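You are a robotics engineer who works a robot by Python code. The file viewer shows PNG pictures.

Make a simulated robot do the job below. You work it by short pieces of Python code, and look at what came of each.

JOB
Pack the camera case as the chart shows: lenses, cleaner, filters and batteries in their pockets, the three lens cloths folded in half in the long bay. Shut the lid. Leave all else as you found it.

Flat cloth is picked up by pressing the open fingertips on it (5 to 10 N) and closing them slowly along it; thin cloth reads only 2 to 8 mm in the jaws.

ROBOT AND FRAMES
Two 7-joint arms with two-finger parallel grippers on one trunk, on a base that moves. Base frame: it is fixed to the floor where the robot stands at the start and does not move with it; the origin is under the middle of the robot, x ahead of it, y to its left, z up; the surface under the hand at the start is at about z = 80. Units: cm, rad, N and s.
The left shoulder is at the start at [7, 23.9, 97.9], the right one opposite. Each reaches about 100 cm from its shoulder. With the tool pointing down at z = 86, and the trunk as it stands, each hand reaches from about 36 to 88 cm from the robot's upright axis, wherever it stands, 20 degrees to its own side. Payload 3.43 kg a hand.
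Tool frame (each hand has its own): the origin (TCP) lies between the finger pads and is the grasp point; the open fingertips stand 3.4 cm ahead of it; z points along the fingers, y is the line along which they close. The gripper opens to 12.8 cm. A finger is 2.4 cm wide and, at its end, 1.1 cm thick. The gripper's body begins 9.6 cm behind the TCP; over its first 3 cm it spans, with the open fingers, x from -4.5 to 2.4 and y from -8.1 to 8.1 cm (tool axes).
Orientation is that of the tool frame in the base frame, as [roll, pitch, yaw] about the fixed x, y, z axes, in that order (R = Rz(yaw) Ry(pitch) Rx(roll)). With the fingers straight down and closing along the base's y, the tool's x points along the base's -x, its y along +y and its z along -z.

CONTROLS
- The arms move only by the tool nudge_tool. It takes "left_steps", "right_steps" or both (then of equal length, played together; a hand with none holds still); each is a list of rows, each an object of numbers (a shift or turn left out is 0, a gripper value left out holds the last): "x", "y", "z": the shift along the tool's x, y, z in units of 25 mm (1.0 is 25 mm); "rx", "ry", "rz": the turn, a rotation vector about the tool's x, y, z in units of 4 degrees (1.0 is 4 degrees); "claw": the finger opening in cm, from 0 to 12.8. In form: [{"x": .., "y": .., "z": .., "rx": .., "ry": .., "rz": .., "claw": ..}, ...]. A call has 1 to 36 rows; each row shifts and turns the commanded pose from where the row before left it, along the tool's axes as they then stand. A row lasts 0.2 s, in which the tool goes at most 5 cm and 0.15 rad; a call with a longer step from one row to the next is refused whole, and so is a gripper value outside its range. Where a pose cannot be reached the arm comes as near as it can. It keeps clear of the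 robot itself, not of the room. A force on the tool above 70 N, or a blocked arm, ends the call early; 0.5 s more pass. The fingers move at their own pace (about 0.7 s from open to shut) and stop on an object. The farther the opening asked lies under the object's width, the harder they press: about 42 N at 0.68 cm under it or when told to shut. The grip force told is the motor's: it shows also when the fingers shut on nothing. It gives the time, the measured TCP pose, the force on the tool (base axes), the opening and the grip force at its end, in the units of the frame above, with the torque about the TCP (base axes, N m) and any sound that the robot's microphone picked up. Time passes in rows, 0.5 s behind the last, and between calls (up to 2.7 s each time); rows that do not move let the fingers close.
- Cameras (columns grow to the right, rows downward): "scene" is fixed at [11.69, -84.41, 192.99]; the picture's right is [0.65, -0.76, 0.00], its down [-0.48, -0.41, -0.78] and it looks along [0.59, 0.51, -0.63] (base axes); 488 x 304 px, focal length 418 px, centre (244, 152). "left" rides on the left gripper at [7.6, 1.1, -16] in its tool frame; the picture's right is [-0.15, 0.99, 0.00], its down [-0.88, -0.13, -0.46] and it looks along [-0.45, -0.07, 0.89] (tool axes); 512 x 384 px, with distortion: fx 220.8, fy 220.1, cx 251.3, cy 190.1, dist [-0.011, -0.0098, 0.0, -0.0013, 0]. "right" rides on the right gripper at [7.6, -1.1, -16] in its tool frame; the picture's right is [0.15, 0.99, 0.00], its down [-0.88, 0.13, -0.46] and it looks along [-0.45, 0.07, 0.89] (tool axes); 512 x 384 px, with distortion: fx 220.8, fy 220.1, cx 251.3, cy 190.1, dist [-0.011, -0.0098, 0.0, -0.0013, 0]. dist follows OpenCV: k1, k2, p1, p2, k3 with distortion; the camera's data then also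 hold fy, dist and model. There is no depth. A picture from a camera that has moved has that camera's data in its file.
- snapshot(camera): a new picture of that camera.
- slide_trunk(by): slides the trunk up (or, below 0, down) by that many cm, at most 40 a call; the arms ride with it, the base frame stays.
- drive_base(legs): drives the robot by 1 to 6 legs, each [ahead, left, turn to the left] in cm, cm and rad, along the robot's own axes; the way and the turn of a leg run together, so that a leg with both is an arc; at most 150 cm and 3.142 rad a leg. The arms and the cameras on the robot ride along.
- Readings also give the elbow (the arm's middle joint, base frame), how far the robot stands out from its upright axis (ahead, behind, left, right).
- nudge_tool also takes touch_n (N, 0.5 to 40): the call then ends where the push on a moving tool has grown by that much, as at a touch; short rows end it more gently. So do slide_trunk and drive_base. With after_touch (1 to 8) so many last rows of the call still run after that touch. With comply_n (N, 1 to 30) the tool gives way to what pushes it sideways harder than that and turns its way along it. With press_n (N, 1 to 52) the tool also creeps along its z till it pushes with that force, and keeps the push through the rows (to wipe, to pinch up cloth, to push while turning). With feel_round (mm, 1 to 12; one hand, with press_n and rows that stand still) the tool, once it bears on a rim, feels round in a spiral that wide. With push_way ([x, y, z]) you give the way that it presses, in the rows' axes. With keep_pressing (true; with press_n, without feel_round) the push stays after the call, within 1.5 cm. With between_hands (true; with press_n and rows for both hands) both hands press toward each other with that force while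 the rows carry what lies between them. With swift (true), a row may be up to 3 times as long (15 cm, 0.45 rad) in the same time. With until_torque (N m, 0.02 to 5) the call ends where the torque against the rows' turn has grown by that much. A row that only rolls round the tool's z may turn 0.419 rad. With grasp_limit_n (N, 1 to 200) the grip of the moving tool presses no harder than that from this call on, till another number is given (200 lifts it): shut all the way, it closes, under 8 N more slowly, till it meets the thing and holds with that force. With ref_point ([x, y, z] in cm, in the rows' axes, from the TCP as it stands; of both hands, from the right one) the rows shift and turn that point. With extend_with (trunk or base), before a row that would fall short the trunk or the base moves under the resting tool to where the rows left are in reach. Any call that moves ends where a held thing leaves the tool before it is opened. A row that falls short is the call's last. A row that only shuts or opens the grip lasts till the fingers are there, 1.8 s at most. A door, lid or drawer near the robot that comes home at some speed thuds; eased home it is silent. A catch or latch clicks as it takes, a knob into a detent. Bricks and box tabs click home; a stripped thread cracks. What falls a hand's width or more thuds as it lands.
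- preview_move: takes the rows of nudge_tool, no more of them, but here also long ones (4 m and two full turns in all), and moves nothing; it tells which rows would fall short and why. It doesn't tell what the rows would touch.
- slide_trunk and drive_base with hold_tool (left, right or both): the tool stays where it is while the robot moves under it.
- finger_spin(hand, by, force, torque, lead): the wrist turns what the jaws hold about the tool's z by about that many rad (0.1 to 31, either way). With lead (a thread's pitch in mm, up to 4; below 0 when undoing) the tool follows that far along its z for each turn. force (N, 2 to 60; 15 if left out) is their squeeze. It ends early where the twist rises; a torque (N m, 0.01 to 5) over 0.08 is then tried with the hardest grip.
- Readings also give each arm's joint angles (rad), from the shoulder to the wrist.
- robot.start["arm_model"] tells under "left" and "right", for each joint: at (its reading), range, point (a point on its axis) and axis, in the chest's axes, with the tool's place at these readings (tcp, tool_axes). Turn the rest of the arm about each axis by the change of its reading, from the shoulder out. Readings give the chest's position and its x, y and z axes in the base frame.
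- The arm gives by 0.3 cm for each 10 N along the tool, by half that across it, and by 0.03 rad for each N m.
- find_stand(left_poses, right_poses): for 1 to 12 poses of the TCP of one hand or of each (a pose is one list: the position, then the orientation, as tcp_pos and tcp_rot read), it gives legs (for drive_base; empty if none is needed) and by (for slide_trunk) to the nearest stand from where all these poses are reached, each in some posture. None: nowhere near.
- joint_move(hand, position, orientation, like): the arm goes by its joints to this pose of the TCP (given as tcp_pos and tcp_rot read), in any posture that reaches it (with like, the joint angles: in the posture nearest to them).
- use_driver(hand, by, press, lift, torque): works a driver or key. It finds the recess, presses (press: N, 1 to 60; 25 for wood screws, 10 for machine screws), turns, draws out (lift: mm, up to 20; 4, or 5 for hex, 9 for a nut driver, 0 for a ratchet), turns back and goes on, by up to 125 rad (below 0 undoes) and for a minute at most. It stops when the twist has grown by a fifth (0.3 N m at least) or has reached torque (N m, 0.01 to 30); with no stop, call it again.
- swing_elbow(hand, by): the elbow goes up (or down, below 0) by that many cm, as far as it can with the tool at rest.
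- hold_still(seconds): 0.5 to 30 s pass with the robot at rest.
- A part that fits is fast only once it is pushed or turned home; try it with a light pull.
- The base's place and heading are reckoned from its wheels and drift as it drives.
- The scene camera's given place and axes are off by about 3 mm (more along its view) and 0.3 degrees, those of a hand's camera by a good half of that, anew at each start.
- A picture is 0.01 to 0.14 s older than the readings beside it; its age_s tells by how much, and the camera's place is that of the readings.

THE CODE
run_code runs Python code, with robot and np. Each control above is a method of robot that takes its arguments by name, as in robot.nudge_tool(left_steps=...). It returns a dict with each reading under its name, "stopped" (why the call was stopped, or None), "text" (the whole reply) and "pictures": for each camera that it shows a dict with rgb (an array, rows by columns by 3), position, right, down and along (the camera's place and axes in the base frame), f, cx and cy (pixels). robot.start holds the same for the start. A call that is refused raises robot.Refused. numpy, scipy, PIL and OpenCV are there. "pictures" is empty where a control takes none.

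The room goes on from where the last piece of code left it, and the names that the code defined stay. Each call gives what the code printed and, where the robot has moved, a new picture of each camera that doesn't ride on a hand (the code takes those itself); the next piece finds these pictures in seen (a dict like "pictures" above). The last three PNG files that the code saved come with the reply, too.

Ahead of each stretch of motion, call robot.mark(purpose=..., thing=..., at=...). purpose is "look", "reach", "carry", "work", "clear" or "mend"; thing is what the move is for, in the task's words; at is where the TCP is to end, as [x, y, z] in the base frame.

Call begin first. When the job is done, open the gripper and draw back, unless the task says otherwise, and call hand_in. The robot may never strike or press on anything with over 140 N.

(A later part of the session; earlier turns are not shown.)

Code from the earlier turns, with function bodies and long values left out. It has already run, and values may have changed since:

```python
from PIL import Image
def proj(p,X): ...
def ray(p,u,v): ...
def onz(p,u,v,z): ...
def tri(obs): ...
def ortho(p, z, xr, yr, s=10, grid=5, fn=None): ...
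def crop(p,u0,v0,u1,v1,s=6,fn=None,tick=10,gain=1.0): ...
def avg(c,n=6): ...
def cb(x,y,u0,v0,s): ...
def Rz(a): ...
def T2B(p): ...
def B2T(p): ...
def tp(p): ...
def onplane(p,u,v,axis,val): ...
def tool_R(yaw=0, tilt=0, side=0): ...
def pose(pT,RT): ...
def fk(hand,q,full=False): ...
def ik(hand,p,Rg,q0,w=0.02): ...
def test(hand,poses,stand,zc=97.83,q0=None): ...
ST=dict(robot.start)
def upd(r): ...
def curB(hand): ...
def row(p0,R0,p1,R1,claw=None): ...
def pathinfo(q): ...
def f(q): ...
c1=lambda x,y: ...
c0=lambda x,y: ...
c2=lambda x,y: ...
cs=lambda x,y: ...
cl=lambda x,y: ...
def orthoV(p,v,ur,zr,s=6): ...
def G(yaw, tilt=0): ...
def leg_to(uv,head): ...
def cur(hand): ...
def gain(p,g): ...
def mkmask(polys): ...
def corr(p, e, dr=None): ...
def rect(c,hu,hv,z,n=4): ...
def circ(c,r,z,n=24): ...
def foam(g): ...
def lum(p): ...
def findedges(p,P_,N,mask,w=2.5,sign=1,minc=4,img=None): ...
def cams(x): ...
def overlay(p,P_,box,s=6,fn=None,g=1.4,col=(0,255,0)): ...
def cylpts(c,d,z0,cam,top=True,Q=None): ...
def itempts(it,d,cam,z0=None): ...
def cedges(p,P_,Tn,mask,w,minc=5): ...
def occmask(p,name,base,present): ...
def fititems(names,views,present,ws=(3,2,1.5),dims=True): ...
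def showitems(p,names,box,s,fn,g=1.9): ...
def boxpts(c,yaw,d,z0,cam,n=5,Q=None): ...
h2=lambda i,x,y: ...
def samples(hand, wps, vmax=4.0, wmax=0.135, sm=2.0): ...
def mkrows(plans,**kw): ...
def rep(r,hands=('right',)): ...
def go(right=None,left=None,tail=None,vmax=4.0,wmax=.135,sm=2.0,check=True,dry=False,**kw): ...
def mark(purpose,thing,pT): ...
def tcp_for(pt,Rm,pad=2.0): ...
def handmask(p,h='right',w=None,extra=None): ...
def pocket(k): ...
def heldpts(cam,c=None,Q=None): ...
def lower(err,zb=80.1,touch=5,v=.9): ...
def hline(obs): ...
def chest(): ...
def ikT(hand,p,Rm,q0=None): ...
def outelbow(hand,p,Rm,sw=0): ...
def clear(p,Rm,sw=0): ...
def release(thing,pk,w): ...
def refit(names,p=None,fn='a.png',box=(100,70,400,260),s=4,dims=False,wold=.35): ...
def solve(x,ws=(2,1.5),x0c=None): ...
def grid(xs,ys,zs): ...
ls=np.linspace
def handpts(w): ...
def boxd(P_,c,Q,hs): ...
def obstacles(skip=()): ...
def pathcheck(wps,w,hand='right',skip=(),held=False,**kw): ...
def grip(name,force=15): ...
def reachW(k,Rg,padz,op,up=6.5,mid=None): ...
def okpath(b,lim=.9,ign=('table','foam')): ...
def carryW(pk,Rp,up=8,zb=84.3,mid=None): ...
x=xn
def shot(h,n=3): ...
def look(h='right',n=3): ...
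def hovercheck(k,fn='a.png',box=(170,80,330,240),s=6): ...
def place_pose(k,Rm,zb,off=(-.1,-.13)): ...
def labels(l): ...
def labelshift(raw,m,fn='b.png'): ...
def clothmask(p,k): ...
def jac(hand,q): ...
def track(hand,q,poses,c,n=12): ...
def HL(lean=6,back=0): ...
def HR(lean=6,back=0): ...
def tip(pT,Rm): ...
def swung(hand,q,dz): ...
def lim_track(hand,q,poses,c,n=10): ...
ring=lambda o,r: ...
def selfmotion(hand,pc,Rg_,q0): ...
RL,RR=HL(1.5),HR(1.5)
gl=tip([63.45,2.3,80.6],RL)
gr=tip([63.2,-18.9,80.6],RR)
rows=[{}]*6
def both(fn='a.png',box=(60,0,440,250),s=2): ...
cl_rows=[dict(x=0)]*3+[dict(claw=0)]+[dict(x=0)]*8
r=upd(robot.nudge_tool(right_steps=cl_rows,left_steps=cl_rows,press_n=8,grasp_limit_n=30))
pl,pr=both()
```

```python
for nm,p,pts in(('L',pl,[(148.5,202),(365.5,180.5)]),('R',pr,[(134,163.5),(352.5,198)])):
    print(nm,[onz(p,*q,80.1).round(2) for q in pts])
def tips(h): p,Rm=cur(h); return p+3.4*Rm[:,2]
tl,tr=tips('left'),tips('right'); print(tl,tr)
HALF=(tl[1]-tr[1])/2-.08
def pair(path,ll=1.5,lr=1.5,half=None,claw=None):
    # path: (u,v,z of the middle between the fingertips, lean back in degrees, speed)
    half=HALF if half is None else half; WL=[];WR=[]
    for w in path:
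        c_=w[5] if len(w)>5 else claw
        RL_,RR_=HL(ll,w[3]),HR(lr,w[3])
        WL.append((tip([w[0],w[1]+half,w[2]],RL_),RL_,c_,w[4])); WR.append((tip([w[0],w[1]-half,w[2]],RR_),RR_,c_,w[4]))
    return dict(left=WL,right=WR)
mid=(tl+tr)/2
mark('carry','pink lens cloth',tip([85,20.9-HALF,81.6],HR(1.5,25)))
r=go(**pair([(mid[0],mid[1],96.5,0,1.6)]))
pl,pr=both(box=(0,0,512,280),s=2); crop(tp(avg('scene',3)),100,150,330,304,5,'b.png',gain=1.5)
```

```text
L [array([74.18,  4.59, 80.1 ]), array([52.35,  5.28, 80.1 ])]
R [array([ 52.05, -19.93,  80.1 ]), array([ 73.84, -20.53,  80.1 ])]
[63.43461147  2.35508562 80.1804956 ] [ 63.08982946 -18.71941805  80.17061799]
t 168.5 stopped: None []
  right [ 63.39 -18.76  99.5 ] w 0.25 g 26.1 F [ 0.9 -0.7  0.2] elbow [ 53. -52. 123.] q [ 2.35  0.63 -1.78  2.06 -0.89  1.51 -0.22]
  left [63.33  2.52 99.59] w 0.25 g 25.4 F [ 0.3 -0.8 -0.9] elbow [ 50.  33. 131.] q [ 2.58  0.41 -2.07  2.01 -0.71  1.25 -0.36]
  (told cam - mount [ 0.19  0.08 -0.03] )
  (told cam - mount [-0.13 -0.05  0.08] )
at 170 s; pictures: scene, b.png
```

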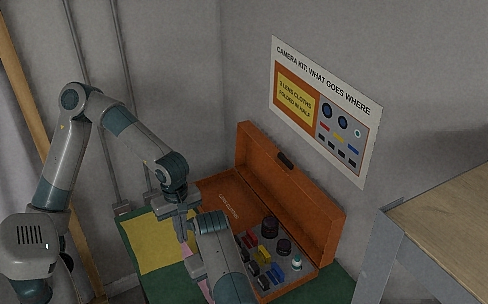

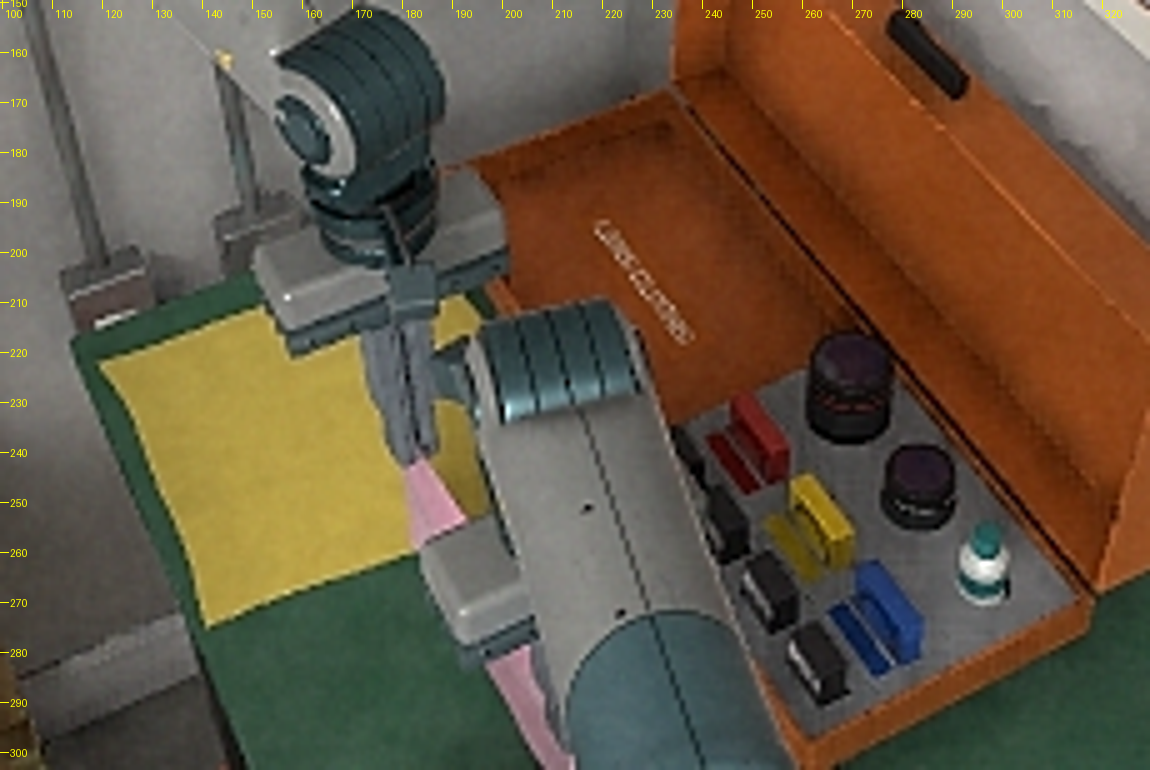

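View /workdir/runs/start0/a.png

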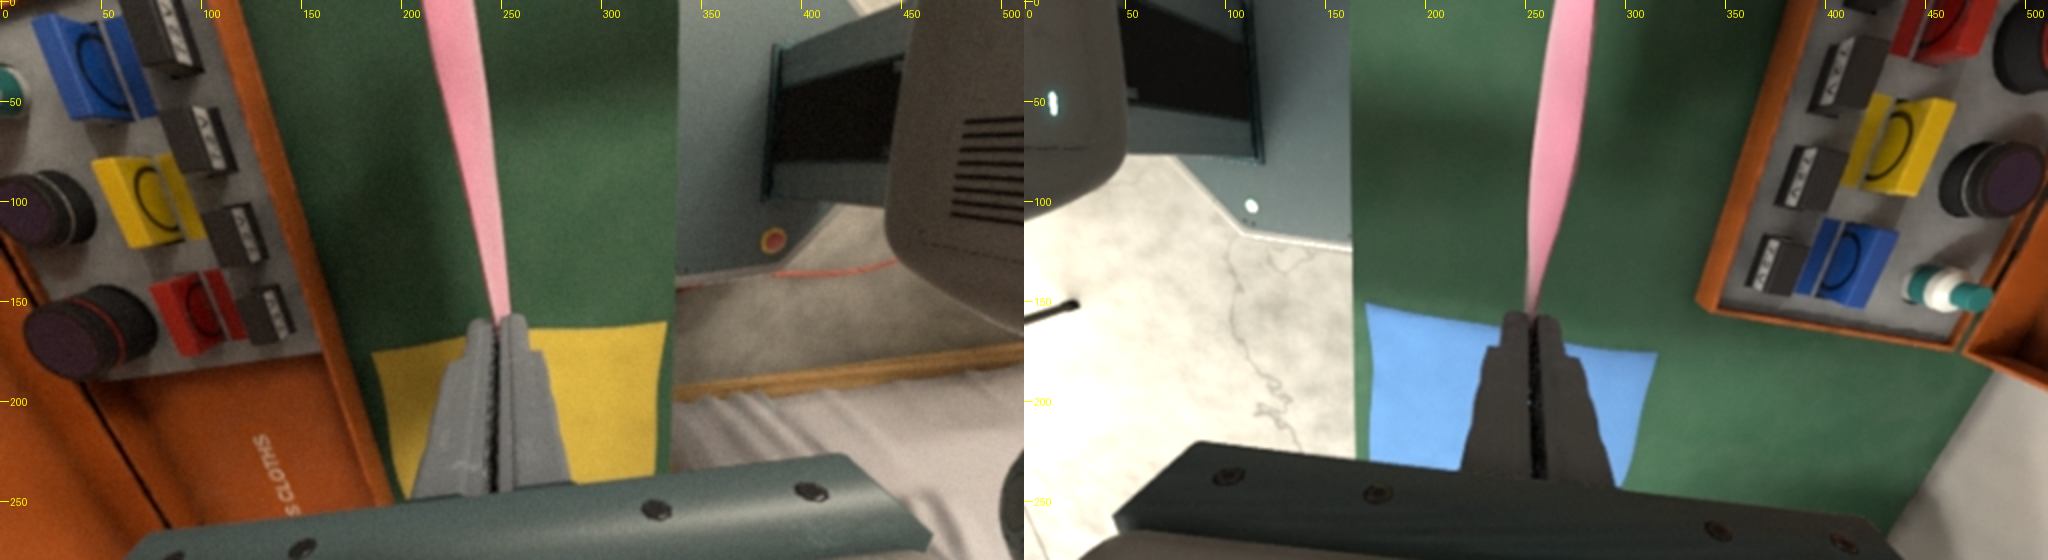

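```python
def checkpair(PP,w=.3,skip=()):
    c,Q=chest()
    for h in('left','right'):
        b=pathcheck(PP[h],w,hand=h,skip=skip)
        at,T_,_=samples(h,PP[h]); poses=[at(t)[:2] for t in ls(0,T_,16)[1:]]
        import io,contextlib
        with contextlib.redirect_stdout(io.StringIO()): qq,els=lim_track(h,ST[h+'_joint angles'],[(Q.T@(p-c),Q.T@Rm) for p,Rm in poses],np.zeros(3),n=2)
        els=els@Q.T+c
        fr=np.hypot(np.maximum(els[:,0]-38.5,0),np.maximum(59-els[:,1],0)); up=np.hypot(np.maximum(67.9-els[:,0],0),np.maximum(els[:,1]+55.4,0))
        print('  ',h,'elbow: max v %.1f frame %.1f upright %.1f'%(els[:,1].max(),fr.min(),up.min()),'end',els[-1].round(0),qq.round(2))
    go(**PP,dry=True)
VB=20.9
carry=[(68,-1,100,4,2.6),(84,17,100,18,2.8),(93,VB,97.5,25,2.4),(94.4,VB,93.5,25,1.5)]
PP=pair(carry); checkpair(PP)
lay=[(94.2,VB,91.6,25,1.0),(91.3,VB,89.3,25,1.2),(87.5,VB,85.6,26,1.2),(84.2,VB,81.8,27,1.0)]
checkpair(pair(carry+lay))
```

```text
nearest: [('lidL', (5.0, np.float64(0.98))), ('lidtop', (5.4, np.float64(1.0))), ('lidback', (8.4, np.float64(1.0))), ('lside', (9.4, np.float64(1.0))), ('lidbot', (9.7, np.float64(1.0))), ('back', (9.9, np.float64(1.0))), ('wall', (11.0, np.float64(0.98)))]
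   left elbow: max v 46.8 frame 15.5 upright 91.0 end [ 52.  46. 118.] [ 2.32  0.75 -2.27  1.48 -1.25  1.12 -1.  ]
  nearest: [('lidtop', (5.4, np.float64(1.0))), ('big', (7.3, np.float64(1.0))), ('lidback', (8.4, np.float64(1.0))), ('lidbot', (9.7, np.float64(1.0))), ('back', (9.9, np.float64(1.0))), ('foam', (10.5, np.float64(1.0))), ('red', (10.5, np.float64(1.0)))]
   right elbow: max v -17.8 frame 80.6 upright 15.0 end [ 63. -18. 117.] [ 2.08 -0.19 -1.91  0.94 -1.29  1.31 -0.49]
21 rows: every row is in reach
  nearest: [('table', (1.2, np.float64(1.0))), ('front', (1.9, np.float64(1.0))), ('lside', (3.1, np.float64(0.98))), ('lidtop', (4.7, np.float64(0.61))), ('lidL', (4.7, np.float64(0.61))), ('back', (7.8, np.float64(0.68))), ('lidbot', (7.8, np.float64(0.66)))]
   left elbow: max v 52.9 frame 10.3 upright 91.8 end [ 47.  53. 115.] [ 2.37  0.96 -2.42  1.99 -1.61  0.95 -0.62]
  nearest: [('table', (1.2, np.float64(1.0))), ('front', (1.9, np.float64(1.0))), ('foam', (2.9, np.float64(1.0))), ('lidtop', (4.7, np.float64(0.61))), ('C', (4.9, np.float64(1.0))), ('big', (5.0, np.float64(0.78))), ('red', (5.0, np.float64(0.88)))]
   right elbow: max v -17.9 frame 80.7 upright 15.1 end [ 64. -21. 118.] [ 2.1  -0.12 -2.02  1.53 -1.48  1.09  0.04]
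36 rows: every row is in reach
at 170 s; pictures: scene
```

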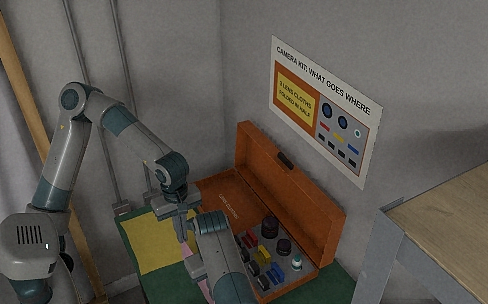

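```python
r=go(**pair(carry),sm=3)
def both(fn='a.png',box=(60,0,440,250),s=2):
    pr=look('right',2); pl=look('left',2)
    Image.fromarray(np.hstack([np.array(crop(pl,*box,s,gain=1.3,tick=50)),np.array(crop(pr,*box,s,gain=1.3,tick=50))])).save(fn); return pl,pr
pl,pr=both('h1.png'); crop(tp(avg('scene',2)),160,120,330,270,6,'h2.png',gain=1.5)
```

```text
t 175.3 stopped: None []
  right [92.96 10.5  96.81] w 0.25 g 26.1 F [-0.5 -1.2  0.6] elbow [ 63. -18. 117.] q [ 2.09 -0.18 -1.89  0.98 -1.31  1.31 -0.46]
  left [93.17 31.46 96.43] w 0.25 g 25.8 F [0.7 1.1 0.7] elbow [ 53.  47. 116.] q [ 2.25  0.79 -2.12  1.48 -1.33  1.2  -0.98]
  (told cam - mount [0.19 0.09 0.05] )
  (told cam - mount [-0.12 -0.02  0.1 ] )
at 175 s; pictures: scene, h1.png, h2.png
```

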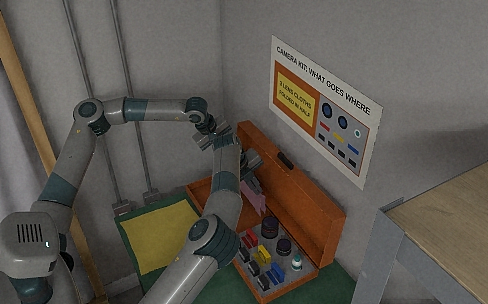

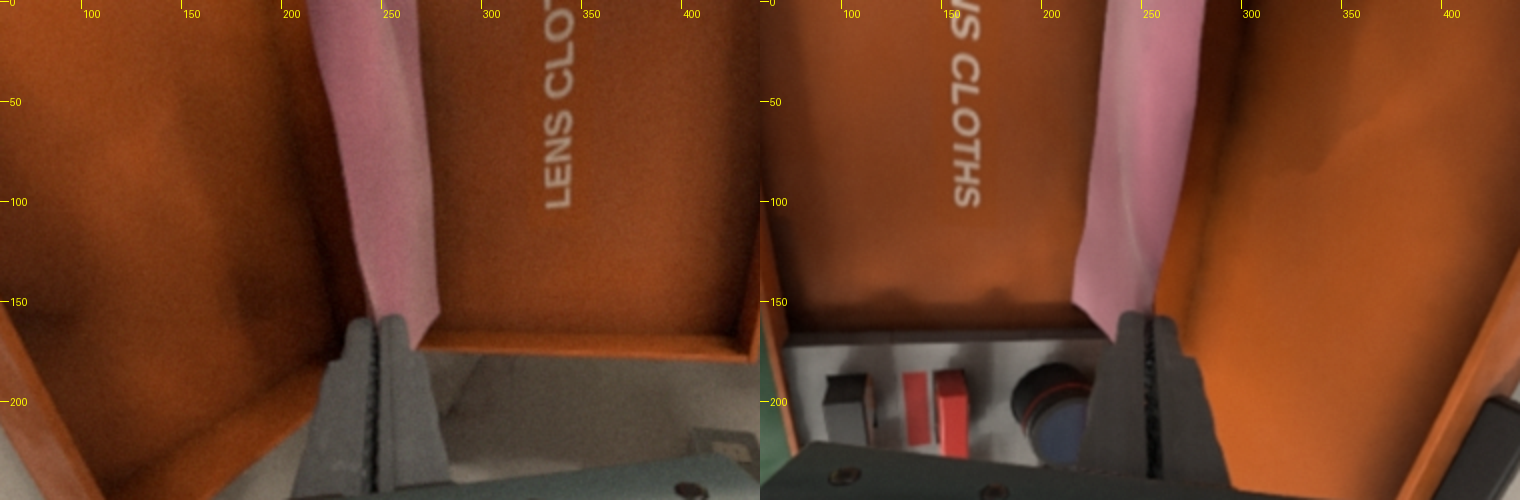

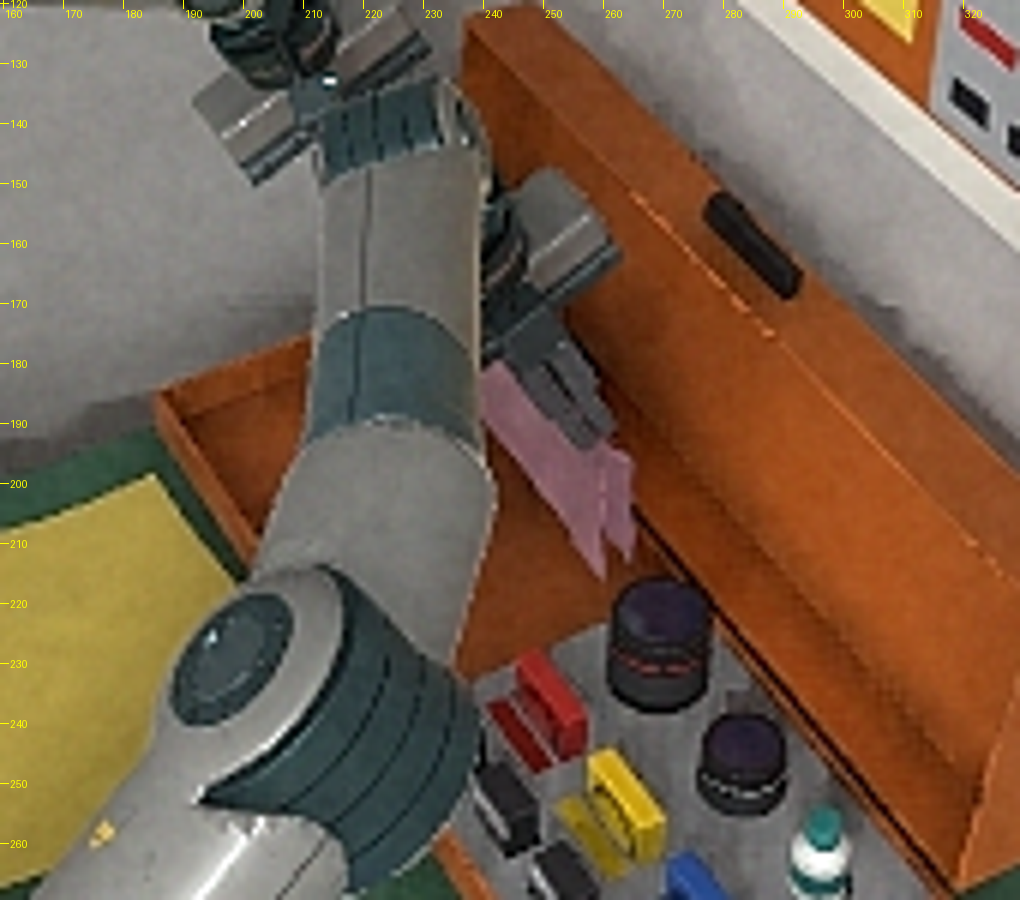

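```python
Sn=corr(tp(avg('scene',2)),x[12:18],x[18:21])
print('near right corner',tri([(Sn,*cb(604,579,160,120,6)),(pr,216,149.5)]))
print('far right corner',onplane(Sn,*cb(628,561,160,120,6),1,8.5).round(1),'near',onplane(Sn,*cb(604,579,160,120,6),1,8.5).round(1))
print('near left corner',onplane(pl,279.5,155,1,33.4).round(1),onz(pl,279.5,155,82.6).round(1))
print(tips('left'),tips('right'))
# bay walls as seen now
print('left wall rim',onz(pl,400,178,84.1).round(1),'foam edge',onz(pr,150,172.5,82.87).round(1))
```

```text
near right corner (array([94.56,  9.03, 83.  ]), array([0.11, 0.11]))
far right corner [96.   8.5 84.4] near [94.3  8.5 83.7]
near left corner [95.1 33.4 83.2] [95.4 33.6 82.6]
[94.59243652 31.34680468 93.34441151] [94.42237187 10.60195257 93.74173097]
left wall rim [81.1 35.9 84.1] foam edge [86.1  5.9 82.9]
at 175 s; pictures: none, as the robot has not moved
```

```python
lay=[(93.9,VB,91.0,25,1.0),(91.0,VB,88.7,25,1.2),(87.3,VB,85.3,26,1.2),(84.2,VB,81.8,27,1.0)]
r=go(**pair(lay))
pl,pr=both('h3.png',box=(40,0,470,250)); crop(tp(avg('scene',2)),160,120,330,270,6,'h4.png',gain=1.5)
print(tips('left'),tips('right'))
```

```text
t 179.5 stopped: None []
  right [82.56 10.19 84.9 ] w 0.25 g 25.1 F [-0.3 -0.2  1. ] elbow [ 64. -21. 118.] q [ 2.11 -0.11 -2.01  1.55 -1.48  1.1   0.05]
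  left [82.62 31.3  84.87] w 0.25 g 26.2 F [1.2 1.  0.7] elbow [ 47.  55. 110.] q [ 2.2   1.05 -2.16  2.01 -1.69  1.11 -0.61]
  (told cam - mount [0.18 0.1  0.05] )
  (told cam - mount [-0.13 -0.03  0.09] )
[84.18254141 31.22163931 81.84968413] [84.08407328 10.25623773 81.86234979]
at 180 s; pictures: scene, h3.png, h4.png
```

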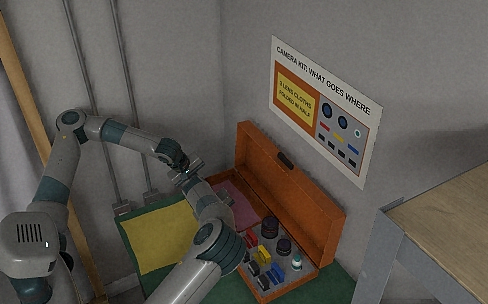

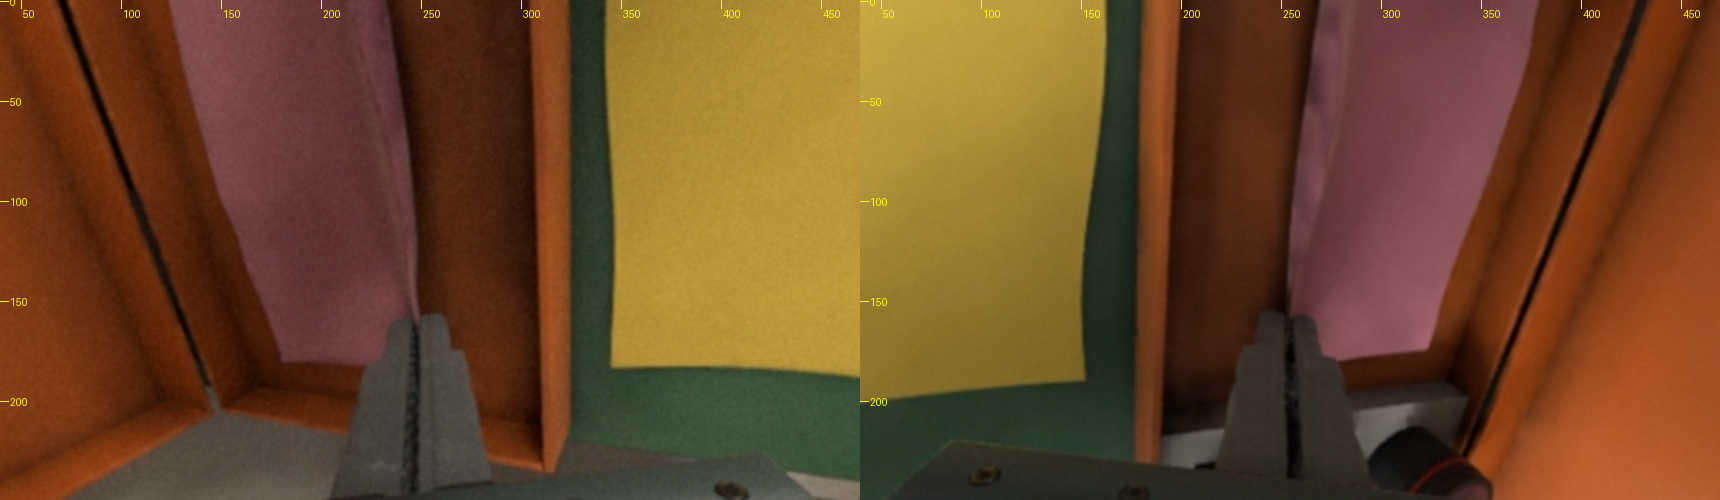

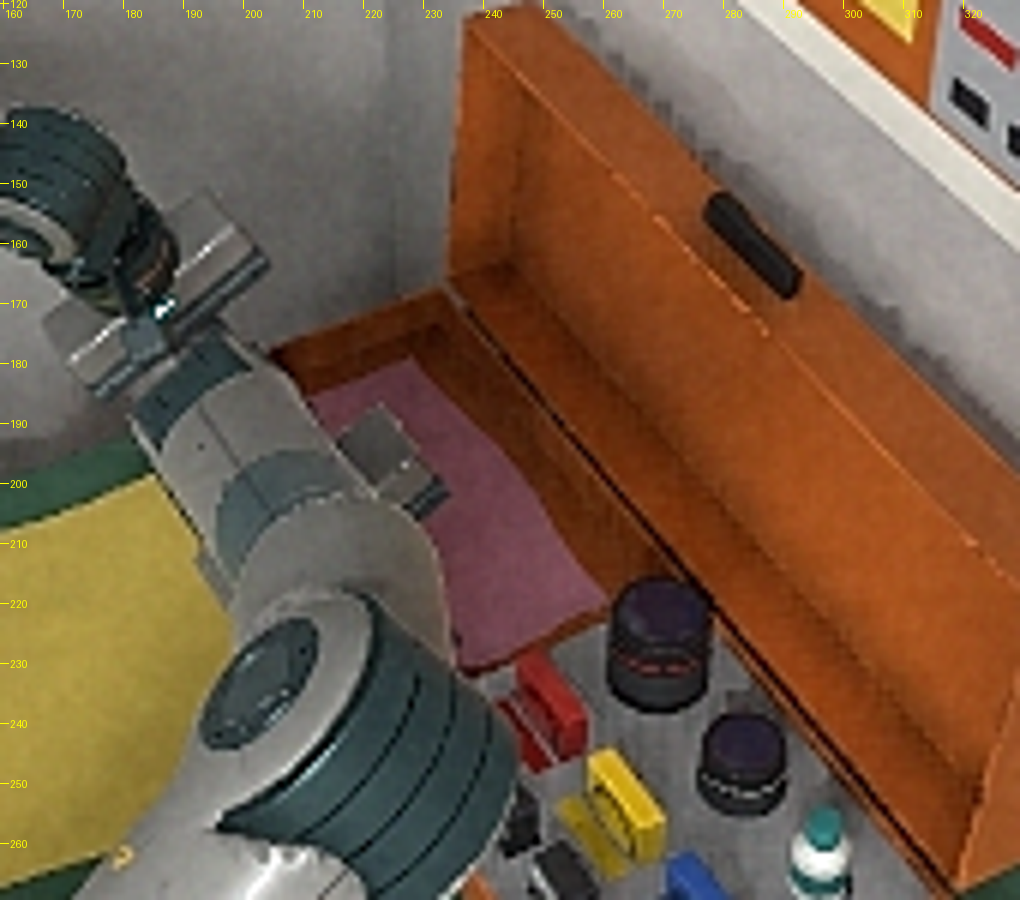

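```python
tl,tr=tips('left'),tips('right'); vb=(tl[1]+tr[1])/2
def to_cloth(vb,gl,gr,ll,lr,z0,via):
    A=pair([(82.8,vb,z0+3.6,17,1.5),(82,vb-2,z0+10,7,2.5)]+via,claw=None)
    for h,g_,Rm in(('left',gl,HL(ll)),('right',gr,HR(lr))):
        A[h][-1]=A[h][-1][:2]+(5.0,)+A[h][-1][3:]
        A[h]+=[(tip([g_[0]+.6,g_[1]+(1 if via[-1][1]>(gl[1]+gr[1])/2 else -1),85.5],Rm),Rm,5.0,3.6),(tip([*g_,80.55],Rm),Rm,5.0,1.4)]
    return A
PP=to_cloth(vb,(63.25,-26.2),(63.0,-47.4),3.5,-.5,81.8,[(71,-8,93,0,3.8)])
checkpair(PP,2.2)
```

```text
nearest: [('table', (0.5, np.float64(1.0))), ('front', (1.0, np.float64(0.0))), ('lside', (3.3, np.float64(0.03))), ('C', (8.2, np.float64(0.47))), ('rside', (8.8, np.float64(0.73))), ('D', (9.0, np.float64(0.58))), ('B', (9.2, np.float64(0.61)))]
   left elbow: max v 54.7 frame 9.8 upright 62.6 end [ 61.   7. 120.] [ 2.18 -0.22 -1.92  1.62 -0.94  1.07  0.02]
  nearest: [('table', (0.5, np.float64(1.0))), ('front', (1.0, np.float64(0.0))), ('foam', (2.7, np.float64(0.0))), ('shelf', (3.6, np.float64(0.98))), ('C', (4.4, np.float64(0.17))), ('red', (4.8, np.float64(0.15))), ('D', (6.6, np.float64(0.32)))]
   right elbow: max v -21.1 frame 84.0 upright 12.6 end [ 38. -70. 105.] [ 2.23  1.33 -2.03  2.18 -1.35  1.64 -0.75]
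27 rows: every row is in reach
at 180 s; pictures: scene
```

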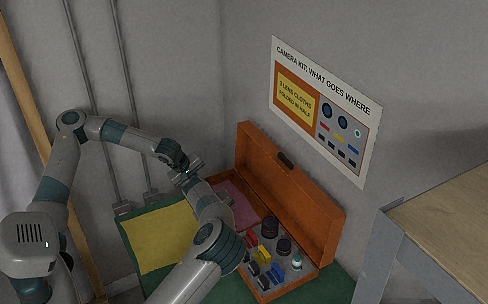

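```python
def letgo(thing,vb,z0,u0=84.2):
    A=pair([(u0-1.4,vb,z0+3.6,17,1.5),(u0-2.2,vb-2,z0+10,7,2.5)])
    mark('clear',thing,A['right'][-1][0])
    r=upd(robot.nudge_tool(right_steps=[{'claw':2.2}],left_steps=[{'claw':2.2}])); rep(r,('right','left'))
    return go(**A)
r=letgo('pink lens cloth',vb,81.8)
pl,pr=both('h1.png',box=(40,0,470,250))
a=np.array(ortho(gain(pl,1.6),80.8,(75,101),(2,40),s=20,grid=2)); b=np.array(ortho(gain(pr,1.6),80.8,(75,101),(2,40),s=20,grid=2)); Image.fromarray(np.hstack([a,b])).save('h2.png')
```

```text
t 180.1 stopped: None []
  right [82.56 10.21 84.87] w 2.15 g 0.1 F [-0.3 -0.6  1.3] elbow [ 64. -21. 118.] q [ 2.11 -0.11 -2.01  1.55 -1.49  1.1   0.06]
  left [82.66 31.31 84.84] w 2.24 g 0.0 F [1.  1.2 0.6] elbow [ 47.  55. 110.] q [ 2.2   1.05 -2.16  2.   -1.69  1.11 -0.61]
t 182.3 stopped: None []
  right [81.63  8.19 95.21] w 2.15 g 0.0 F [-0.4 -0.8  0.2] elbow [ 64. -23. 119.] q [ 2.11 -0.06 -1.81  1.22 -1.08  1.46 -0.36]
  left [81.59 29.19 95.21] w 2.24 g 0.2 F [-0.1  0.6  0.1] elbow [ 51.  49. 117.] q [ 2.3   0.84 -2.08  1.66 -1.18  1.48 -0.86]
  (told cam - mount [ 0.18  0.1  -0.01] )
  (told cam - mount [-0.12 -0.04  0.08] )
at 182 s; pictures: scene, h1.png, h2.png
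```

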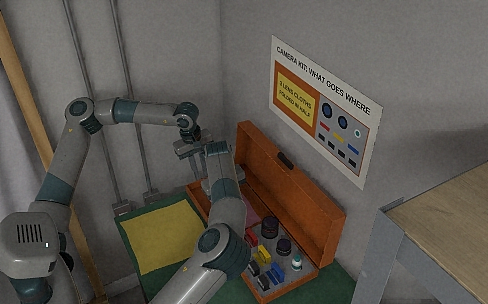

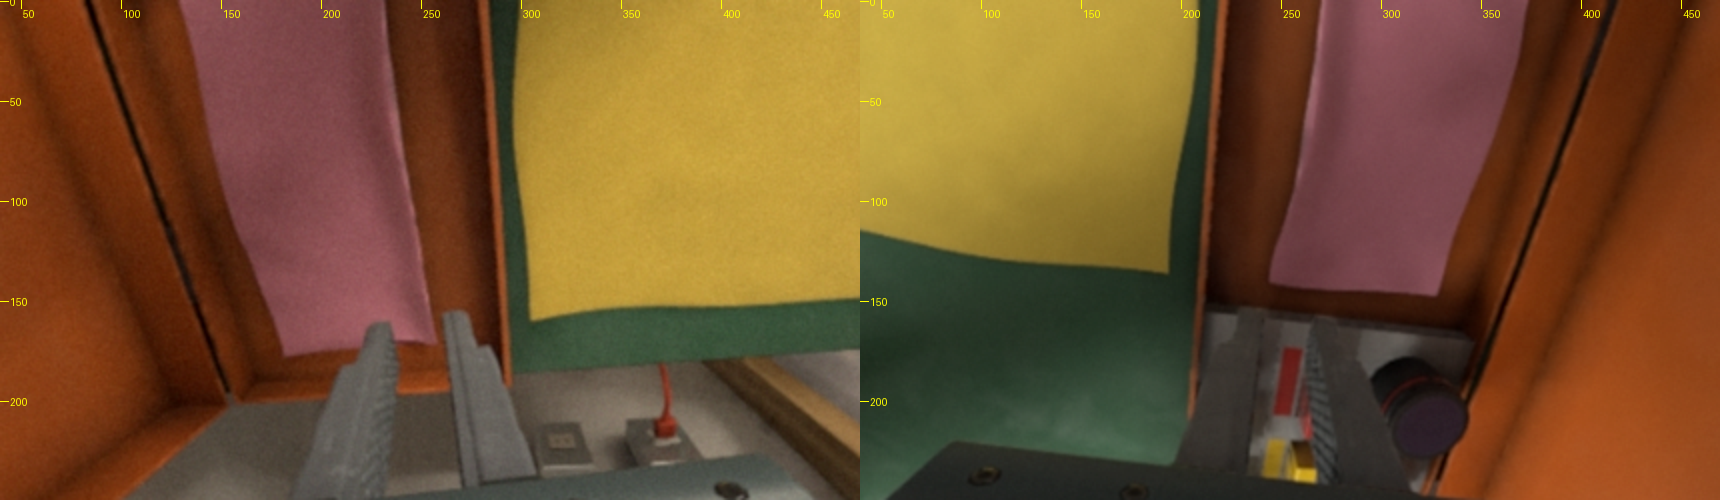

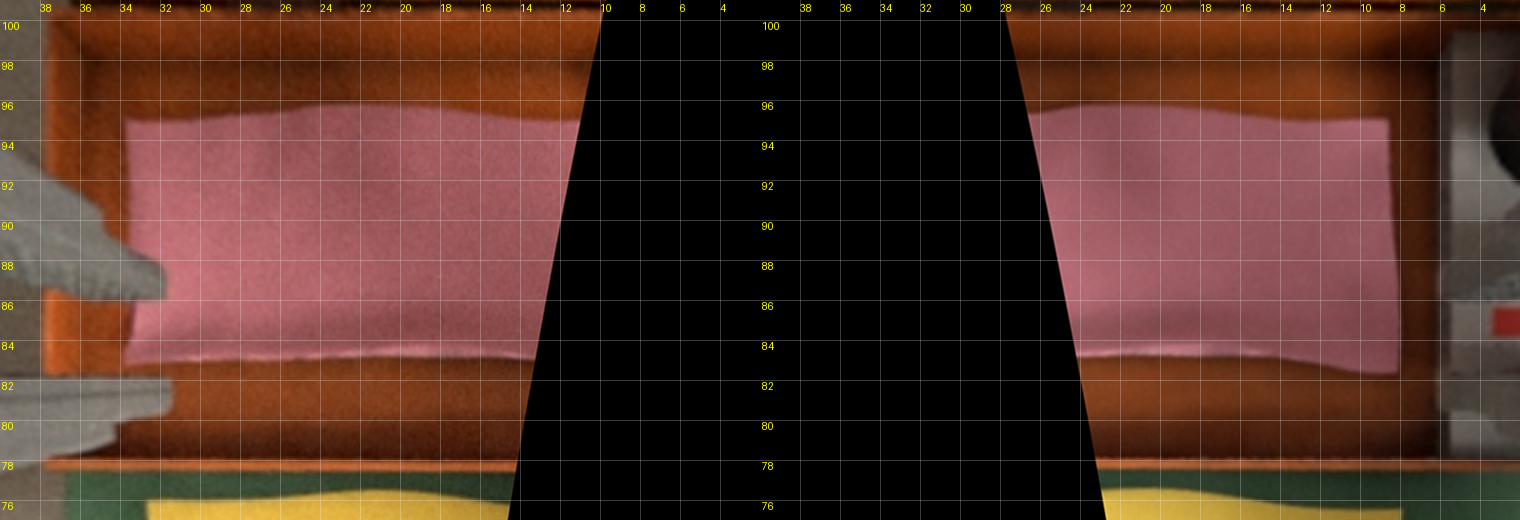

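```python
def to_cloth(gl,gr,ll,lr,via):
    A=pair(via,claw=5.0); sg=1 if via[-1][1]>(gl[1]+gr[1])/2 else -1
    for h,g_,Rm in(('left',gl,HL(ll)),('right',gr,HR(lr))):
        A[h]+=[(tip([g_[0]+.4,g_[1]+sg*.7,85],Rm),Rm,5.0,3.8),(tip([*g_,80.55],Rm),Rm,5.0,1.4)]
    return A
PP=to_cloth((63.25,-26.2),(63.0,-47.4),3.5,-.5,[(71,-6,92.5,0,3.8)])
checkpair(PP,2.2)
mark('reach','blue lens cloth',PP['right'][-1][0]); r=go(**PP)
pl,pr=both('h1.png')
a=np.array(ortho(gain(pl,1.3),80.1,(46,80),(-55,-17),s=16,grid=2)); b=np.array(ortho(gain(pr,1.3),80.1,(46,80),(-55,-17),s=16,grid=2)); Image.fromarray(np.hstack([a,b])).save('h2.png')
print(tips('left'),tips('right'))
```

```text
nearest: [('table', (0.5, np.float64(1.0))), ('front', (7.2, np.float64(0.0))), ('C', (8.2, np.float64(0.36))), ('D', (8.7, np.float64(0.46))), ('rside', (8.8, np.float64(0.68))), ('B', (9.0, np.float64(0.53))), ('foam', (9.1, np.float64(0.56)))]
   left elbow: max v 49.1 frame 16.0 upright 62.6 end [ 61.   7. 120.] [ 2.17 -0.22 -1.92  1.62 -0.94  1.07  0.02]
  nearest: [('table', (0.5, np.float64(1.0))), ('shelf', (3.6, np.float64(0.97))), ('C', (6.1, np.float64(0.07))), ('red', (6.5, np.float64(0.08))), ('D', (6.5, np.float64(0.19))), ('B', (6.7, np.float64(0.24))), ('front', (7.2, np.float64(0.0)))]
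   right elbow: max v -23.8 frame 86.6 upright 12.2 end [ 38. -70. 104.] [ 2.21  1.33 -2.    2.18 -1.35  1.65 -0.75]
21 rows: every row is in reach
t 187.7 stopped: None []
  right [ 63.17 -47.42  84.11] w 5.05 g 0.0 F [-0.6  0.1  0.2] elbow [ 38. -70. 105.] q [ 2.22  1.32 -2.    2.19 -1.34  1.66 -0.74]
  left [ 63.03 -25.82  83.81] w 5.05 g 0.1 F [ 0.6 -0.4 -0.4] elbow [ 61.   7. 121.] q [ 2.19 -0.21 -1.92  1.65 -0.94  1.06  0.02]
  (told cam - mount [ 0.19  0.11 -0.01] )
  (told cam - mount [-0.13 -0.04  0.08] )
[ 63.03814001 -26.01322915  80.41533411] [ 63.16730348 -47.4543106   80.71017431]
at 188 s; pictures: scene, h1.png, h2.png
```

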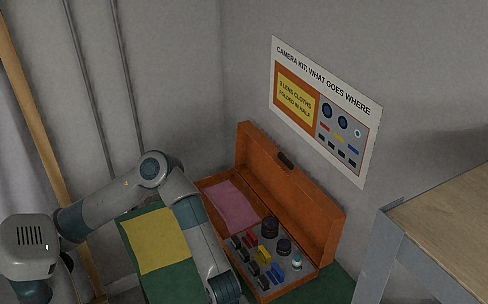

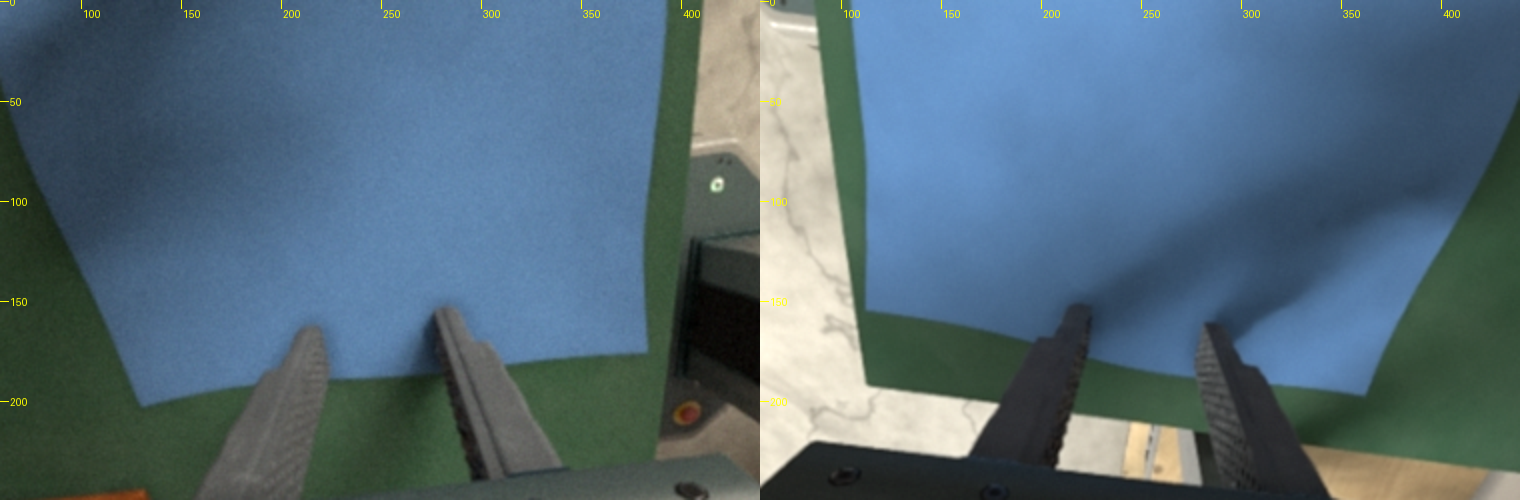

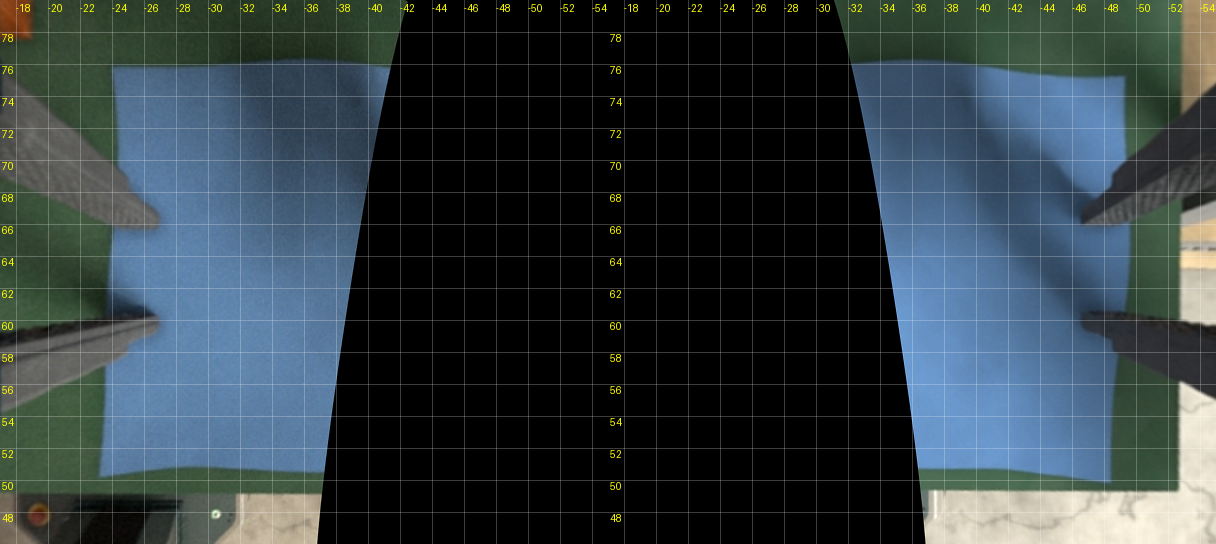

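```python
def pinch(thing,dl=(0,0),dr=(0,0)):
    mark('work',thing,cur('right')[0]-[0,0,.5]); out={}
    for h,d in(('left',dl),('right',dr)):
        s=cur(h)[1].T@np.array([d[0],d[1],0.])/2.5
        out[h+'_steps']=[dict(x=float(s[0]),y=float(s[1]))]+[dict(x=0)]*5+[dict(claw=0)]+[dict(x=0)]*8
    r=upd(robot.nudge_tool(**out,press_n=8,grasp_limit_n=30)); rep(r,('right','left')); return r
r=pinch('blue lens cloth',dr=(-.3,0))
pl,pr=both('h1.png')
```

```text
t 192.7 stopped: None []
  right [ 62.82 -47.43  83.56] w 0.27 g 25.8 F [-1.9 -3.   8.3] elbow [ 38. -70. 104.] q [ 2.2   1.33 -2.    2.2  -1.35  1.65 -0.73]
  left [ 63.03 -25.88  83.62] w 0.25 g 25.6 F [-1.1 -0.9  8.4] elbow [ 61.   7. 120.] q [ 2.18 -0.22 -1.92  1.65 -0.94  1.06  0.03]
  (told cam - mount [ 0.18  0.1  -0.03] )
  (told cam - mount [-0.14 -0.05  0.06] )
at 193 s; pictures: scene, h1.png
```

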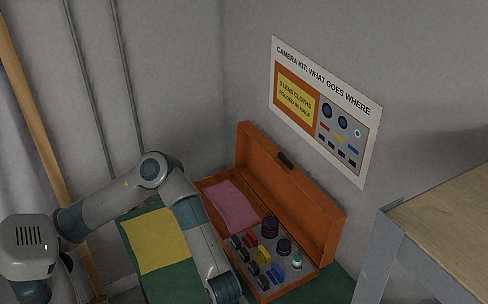

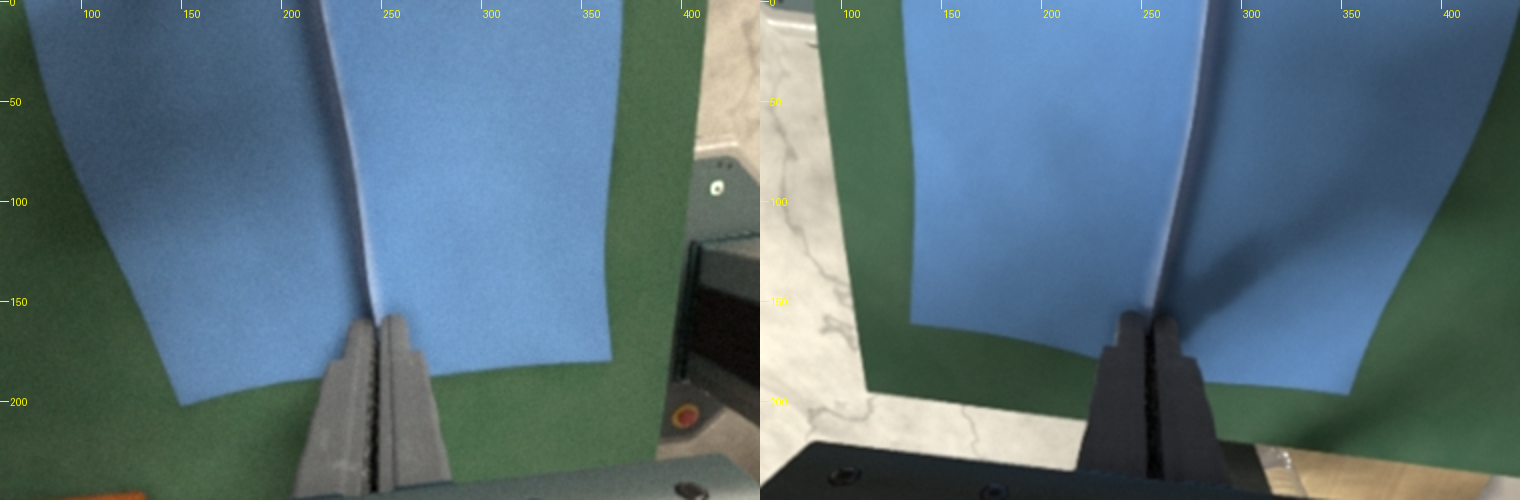

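```python
tl,tr=tips('left'),tips('right'); mid=(tl+tr)/2; HALF=(tl[1]-tr[1])/2-.12; print(mid,HALF)
carry=[(mid[0],mid[1],93.5,0,1.9),(64.5,mid[1]+6,97.5,0,2.6),(70,0,100,4,3.6),(84,17,100,18,3.4),(93,VB,97.8,25,2.6),(94.3,VB,94,25,1.7)]
PP=pair(carry); checkpair(PP)
rows=mkrows(PP,sm=3); print(len(rows['left_steps']))
assert len(rows['left_steps'])<=36
mark('carry','blue lens cloth',tip([84.2,VB-HALF,82.2],HR(1.5,27)))
r=go(**PP,sm=3)
pl,pr=both('h1.png'); Sn=corr(tp(avg('scene',2)),x[12:18],x[18:21]); crop(Sn,160,120,330,270,6,'h2.png',gain=1.5); print(tips('left'),tips('right'))
```

```text
[ 62.93213864 -36.76787948  80.1927896 ] 10.580871929635762
  nearest: [('table', (0.2, np.float64(0.0))), ('lidL', (5.0, np.float64(1.0))), ('lidtop', (5.8, np.float64(1.0))), ('lidback', (8.6, np.float64(1.0))), ('lside', (9.8, np.float64(1.0))), ('lidbot', (10.1, np.float64(1.0))), ('back', (10.4, np.float64(1.0)))]
   left elbow: max v 48.6 frame 15.6 upright 62.6 end [ 53.  48. 114.] [ 2.16  0.82 -1.98  1.47 -1.4   1.28 -0.97]
  nearest: [('table', (0.1, np.float64(0.0))), ('shelf', (2.9, np.float64(0.2))), ('lidtop', (5.8, np.float64(1.0))), ('big', (7.6, np.float64(1.0))), ('lidback', (8.6, np.float64(1.0))), ('lidbot', (10.1, np.float64(1.0))), ('back', (10.4, np.float64(1.0)))]
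   right elbow: max v -17.8 frame 80.6 upright 15.1 end [ 63. -18. 117.] [ 2.08 -0.19 -1.91  0.93 -1.28  1.31 -0.5 ]
33 rows: every row is in reach
34
t 200.8 stopped: None []
  right [93.02 10.19 96.81] w 0.25 g 25.3 F [-0.9 -1.   1. ] elbow [ 64. -18. 117.] q [ 2.08 -0.18 -1.89  0.96 -1.3   1.32 -0.48]
  left [93.13 31.51 96.54] w 0.25 g 25.7 F [0.7 1.4 0.8] elbow [ 53.  48. 114.] q [ 2.16  0.83 -1.96  1.49 -1.42  1.28 -0.96]
  (told cam - mount [0.17 0.11 0.06] )
  (told cam - mount [-0.15  0.01  0.09] )
[94.5747301  31.39356741 93.46446069] [94.4434513  10.26463221 93.72388217]
at 201 s; pictures: scene, h1.png, h2.png
```

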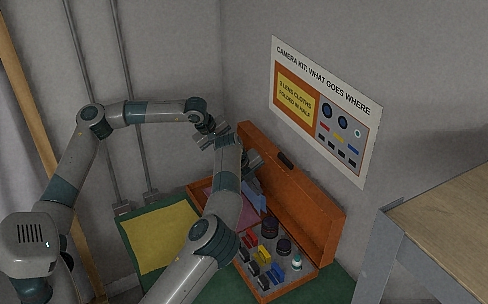

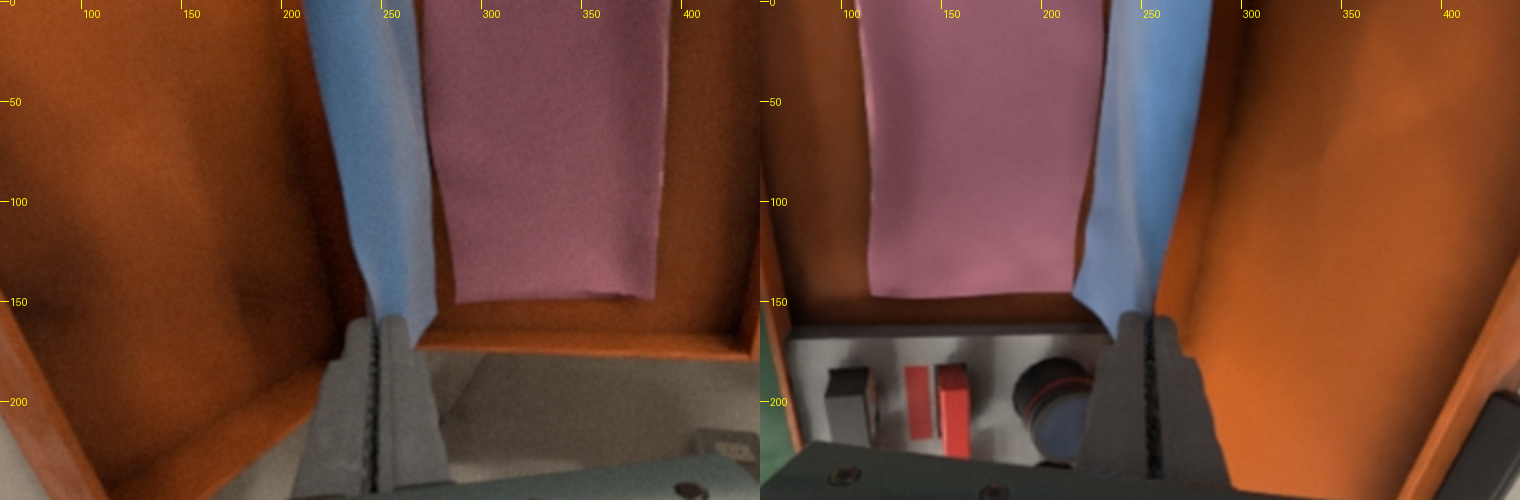

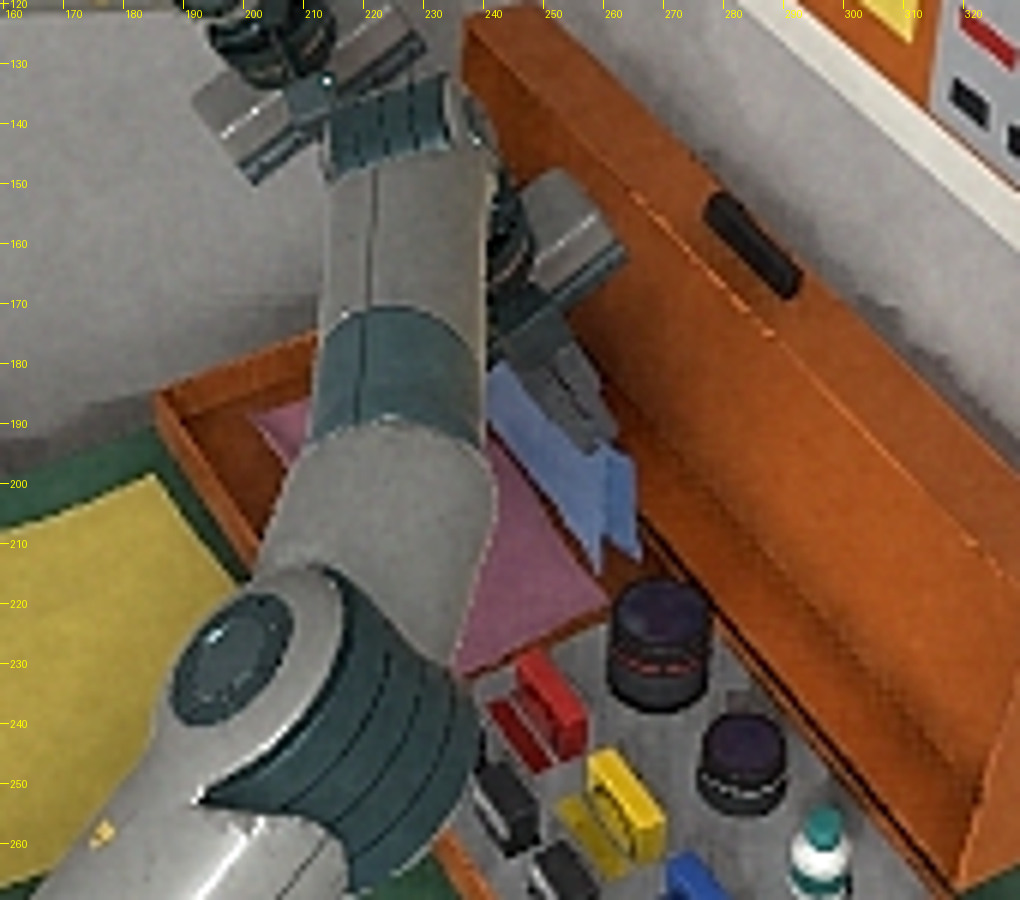

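```python
lay=[(93.2,VB,91.5,25,1.0),(90.5,VB,89.2,25,1.2),(86.9,VB,85.9,25,1.2),(83.8,VB,82.5,26,1.0)]
checkpair(pair(lay))
r=go(**pair(lay))
pl,pr=both('h3.png',box=(40,0,470,250)); print(tips('left'),tips('right'))
```

```text
nearest: [('table', (1.9, np.float64(0.98))), ('front', (1.9, np.float64(0.98))), ('lside', (3.0, np.float64(0.95))), ('lidL', (4.9, np.float64(0.03))), ('lidtop', (5.2, np.float64(0.12))), ('lidback', (8.2, np.float64(0.0))), ('back', (8.3, np.float64(0.36)))]
   left elbow: max v 55.3 frame 9.6 upright 105.1 end [ 47.  55. 109.] [ 2.14  1.06 -2.06  1.99 -1.66  1.18 -0.65]
  nearest: [('table', (1.9, np.float64(0.98))), ('front', (1.9, np.float64(1.0))), ('foam', (2.8, np.float64(1.0))), ('C', (4.8, np.float64(1.0))), ('big', (4.9, np.float64(0.47))), ('red', (4.9, np.float64(0.69))), ('lidtop', (5.3, np.float64(0.12)))]
   right elbow: max v -18.1 frame 81.1 upright 34.2 end [ 64. -21. 118.] [ 2.1  -0.1  -1.99  1.54 -1.47  1.12  0.03]
17 rows: every row is in reach
t 204.6 stopped: None []
  right [82.38 10.16 85.54] w 0.25 g 25.5 F [-0.6 -1.1  0.5] elbow [ 63. -21. 119.] q [ 2.12 -0.11 -2.01  1.54 -1.46  1.1   0.03]
  left [82.35 31.54 85.63] w 0.25 g 26.0 F [1.1 1.7 1. ] elbow [ 47.  55. 109.] q [ 2.14  1.07 -2.05  1.99 -1.66  1.18 -0.65]
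  (told cam - mount [0.19 0.11 0.04] )
  (told cam - mount [-0.15 -0.02  0.09] )
[83.82930476 31.44655151 82.57023828] [83.86402899 10.26356169 82.48484565]
at 205 s; pictures: scene, h3.png
```

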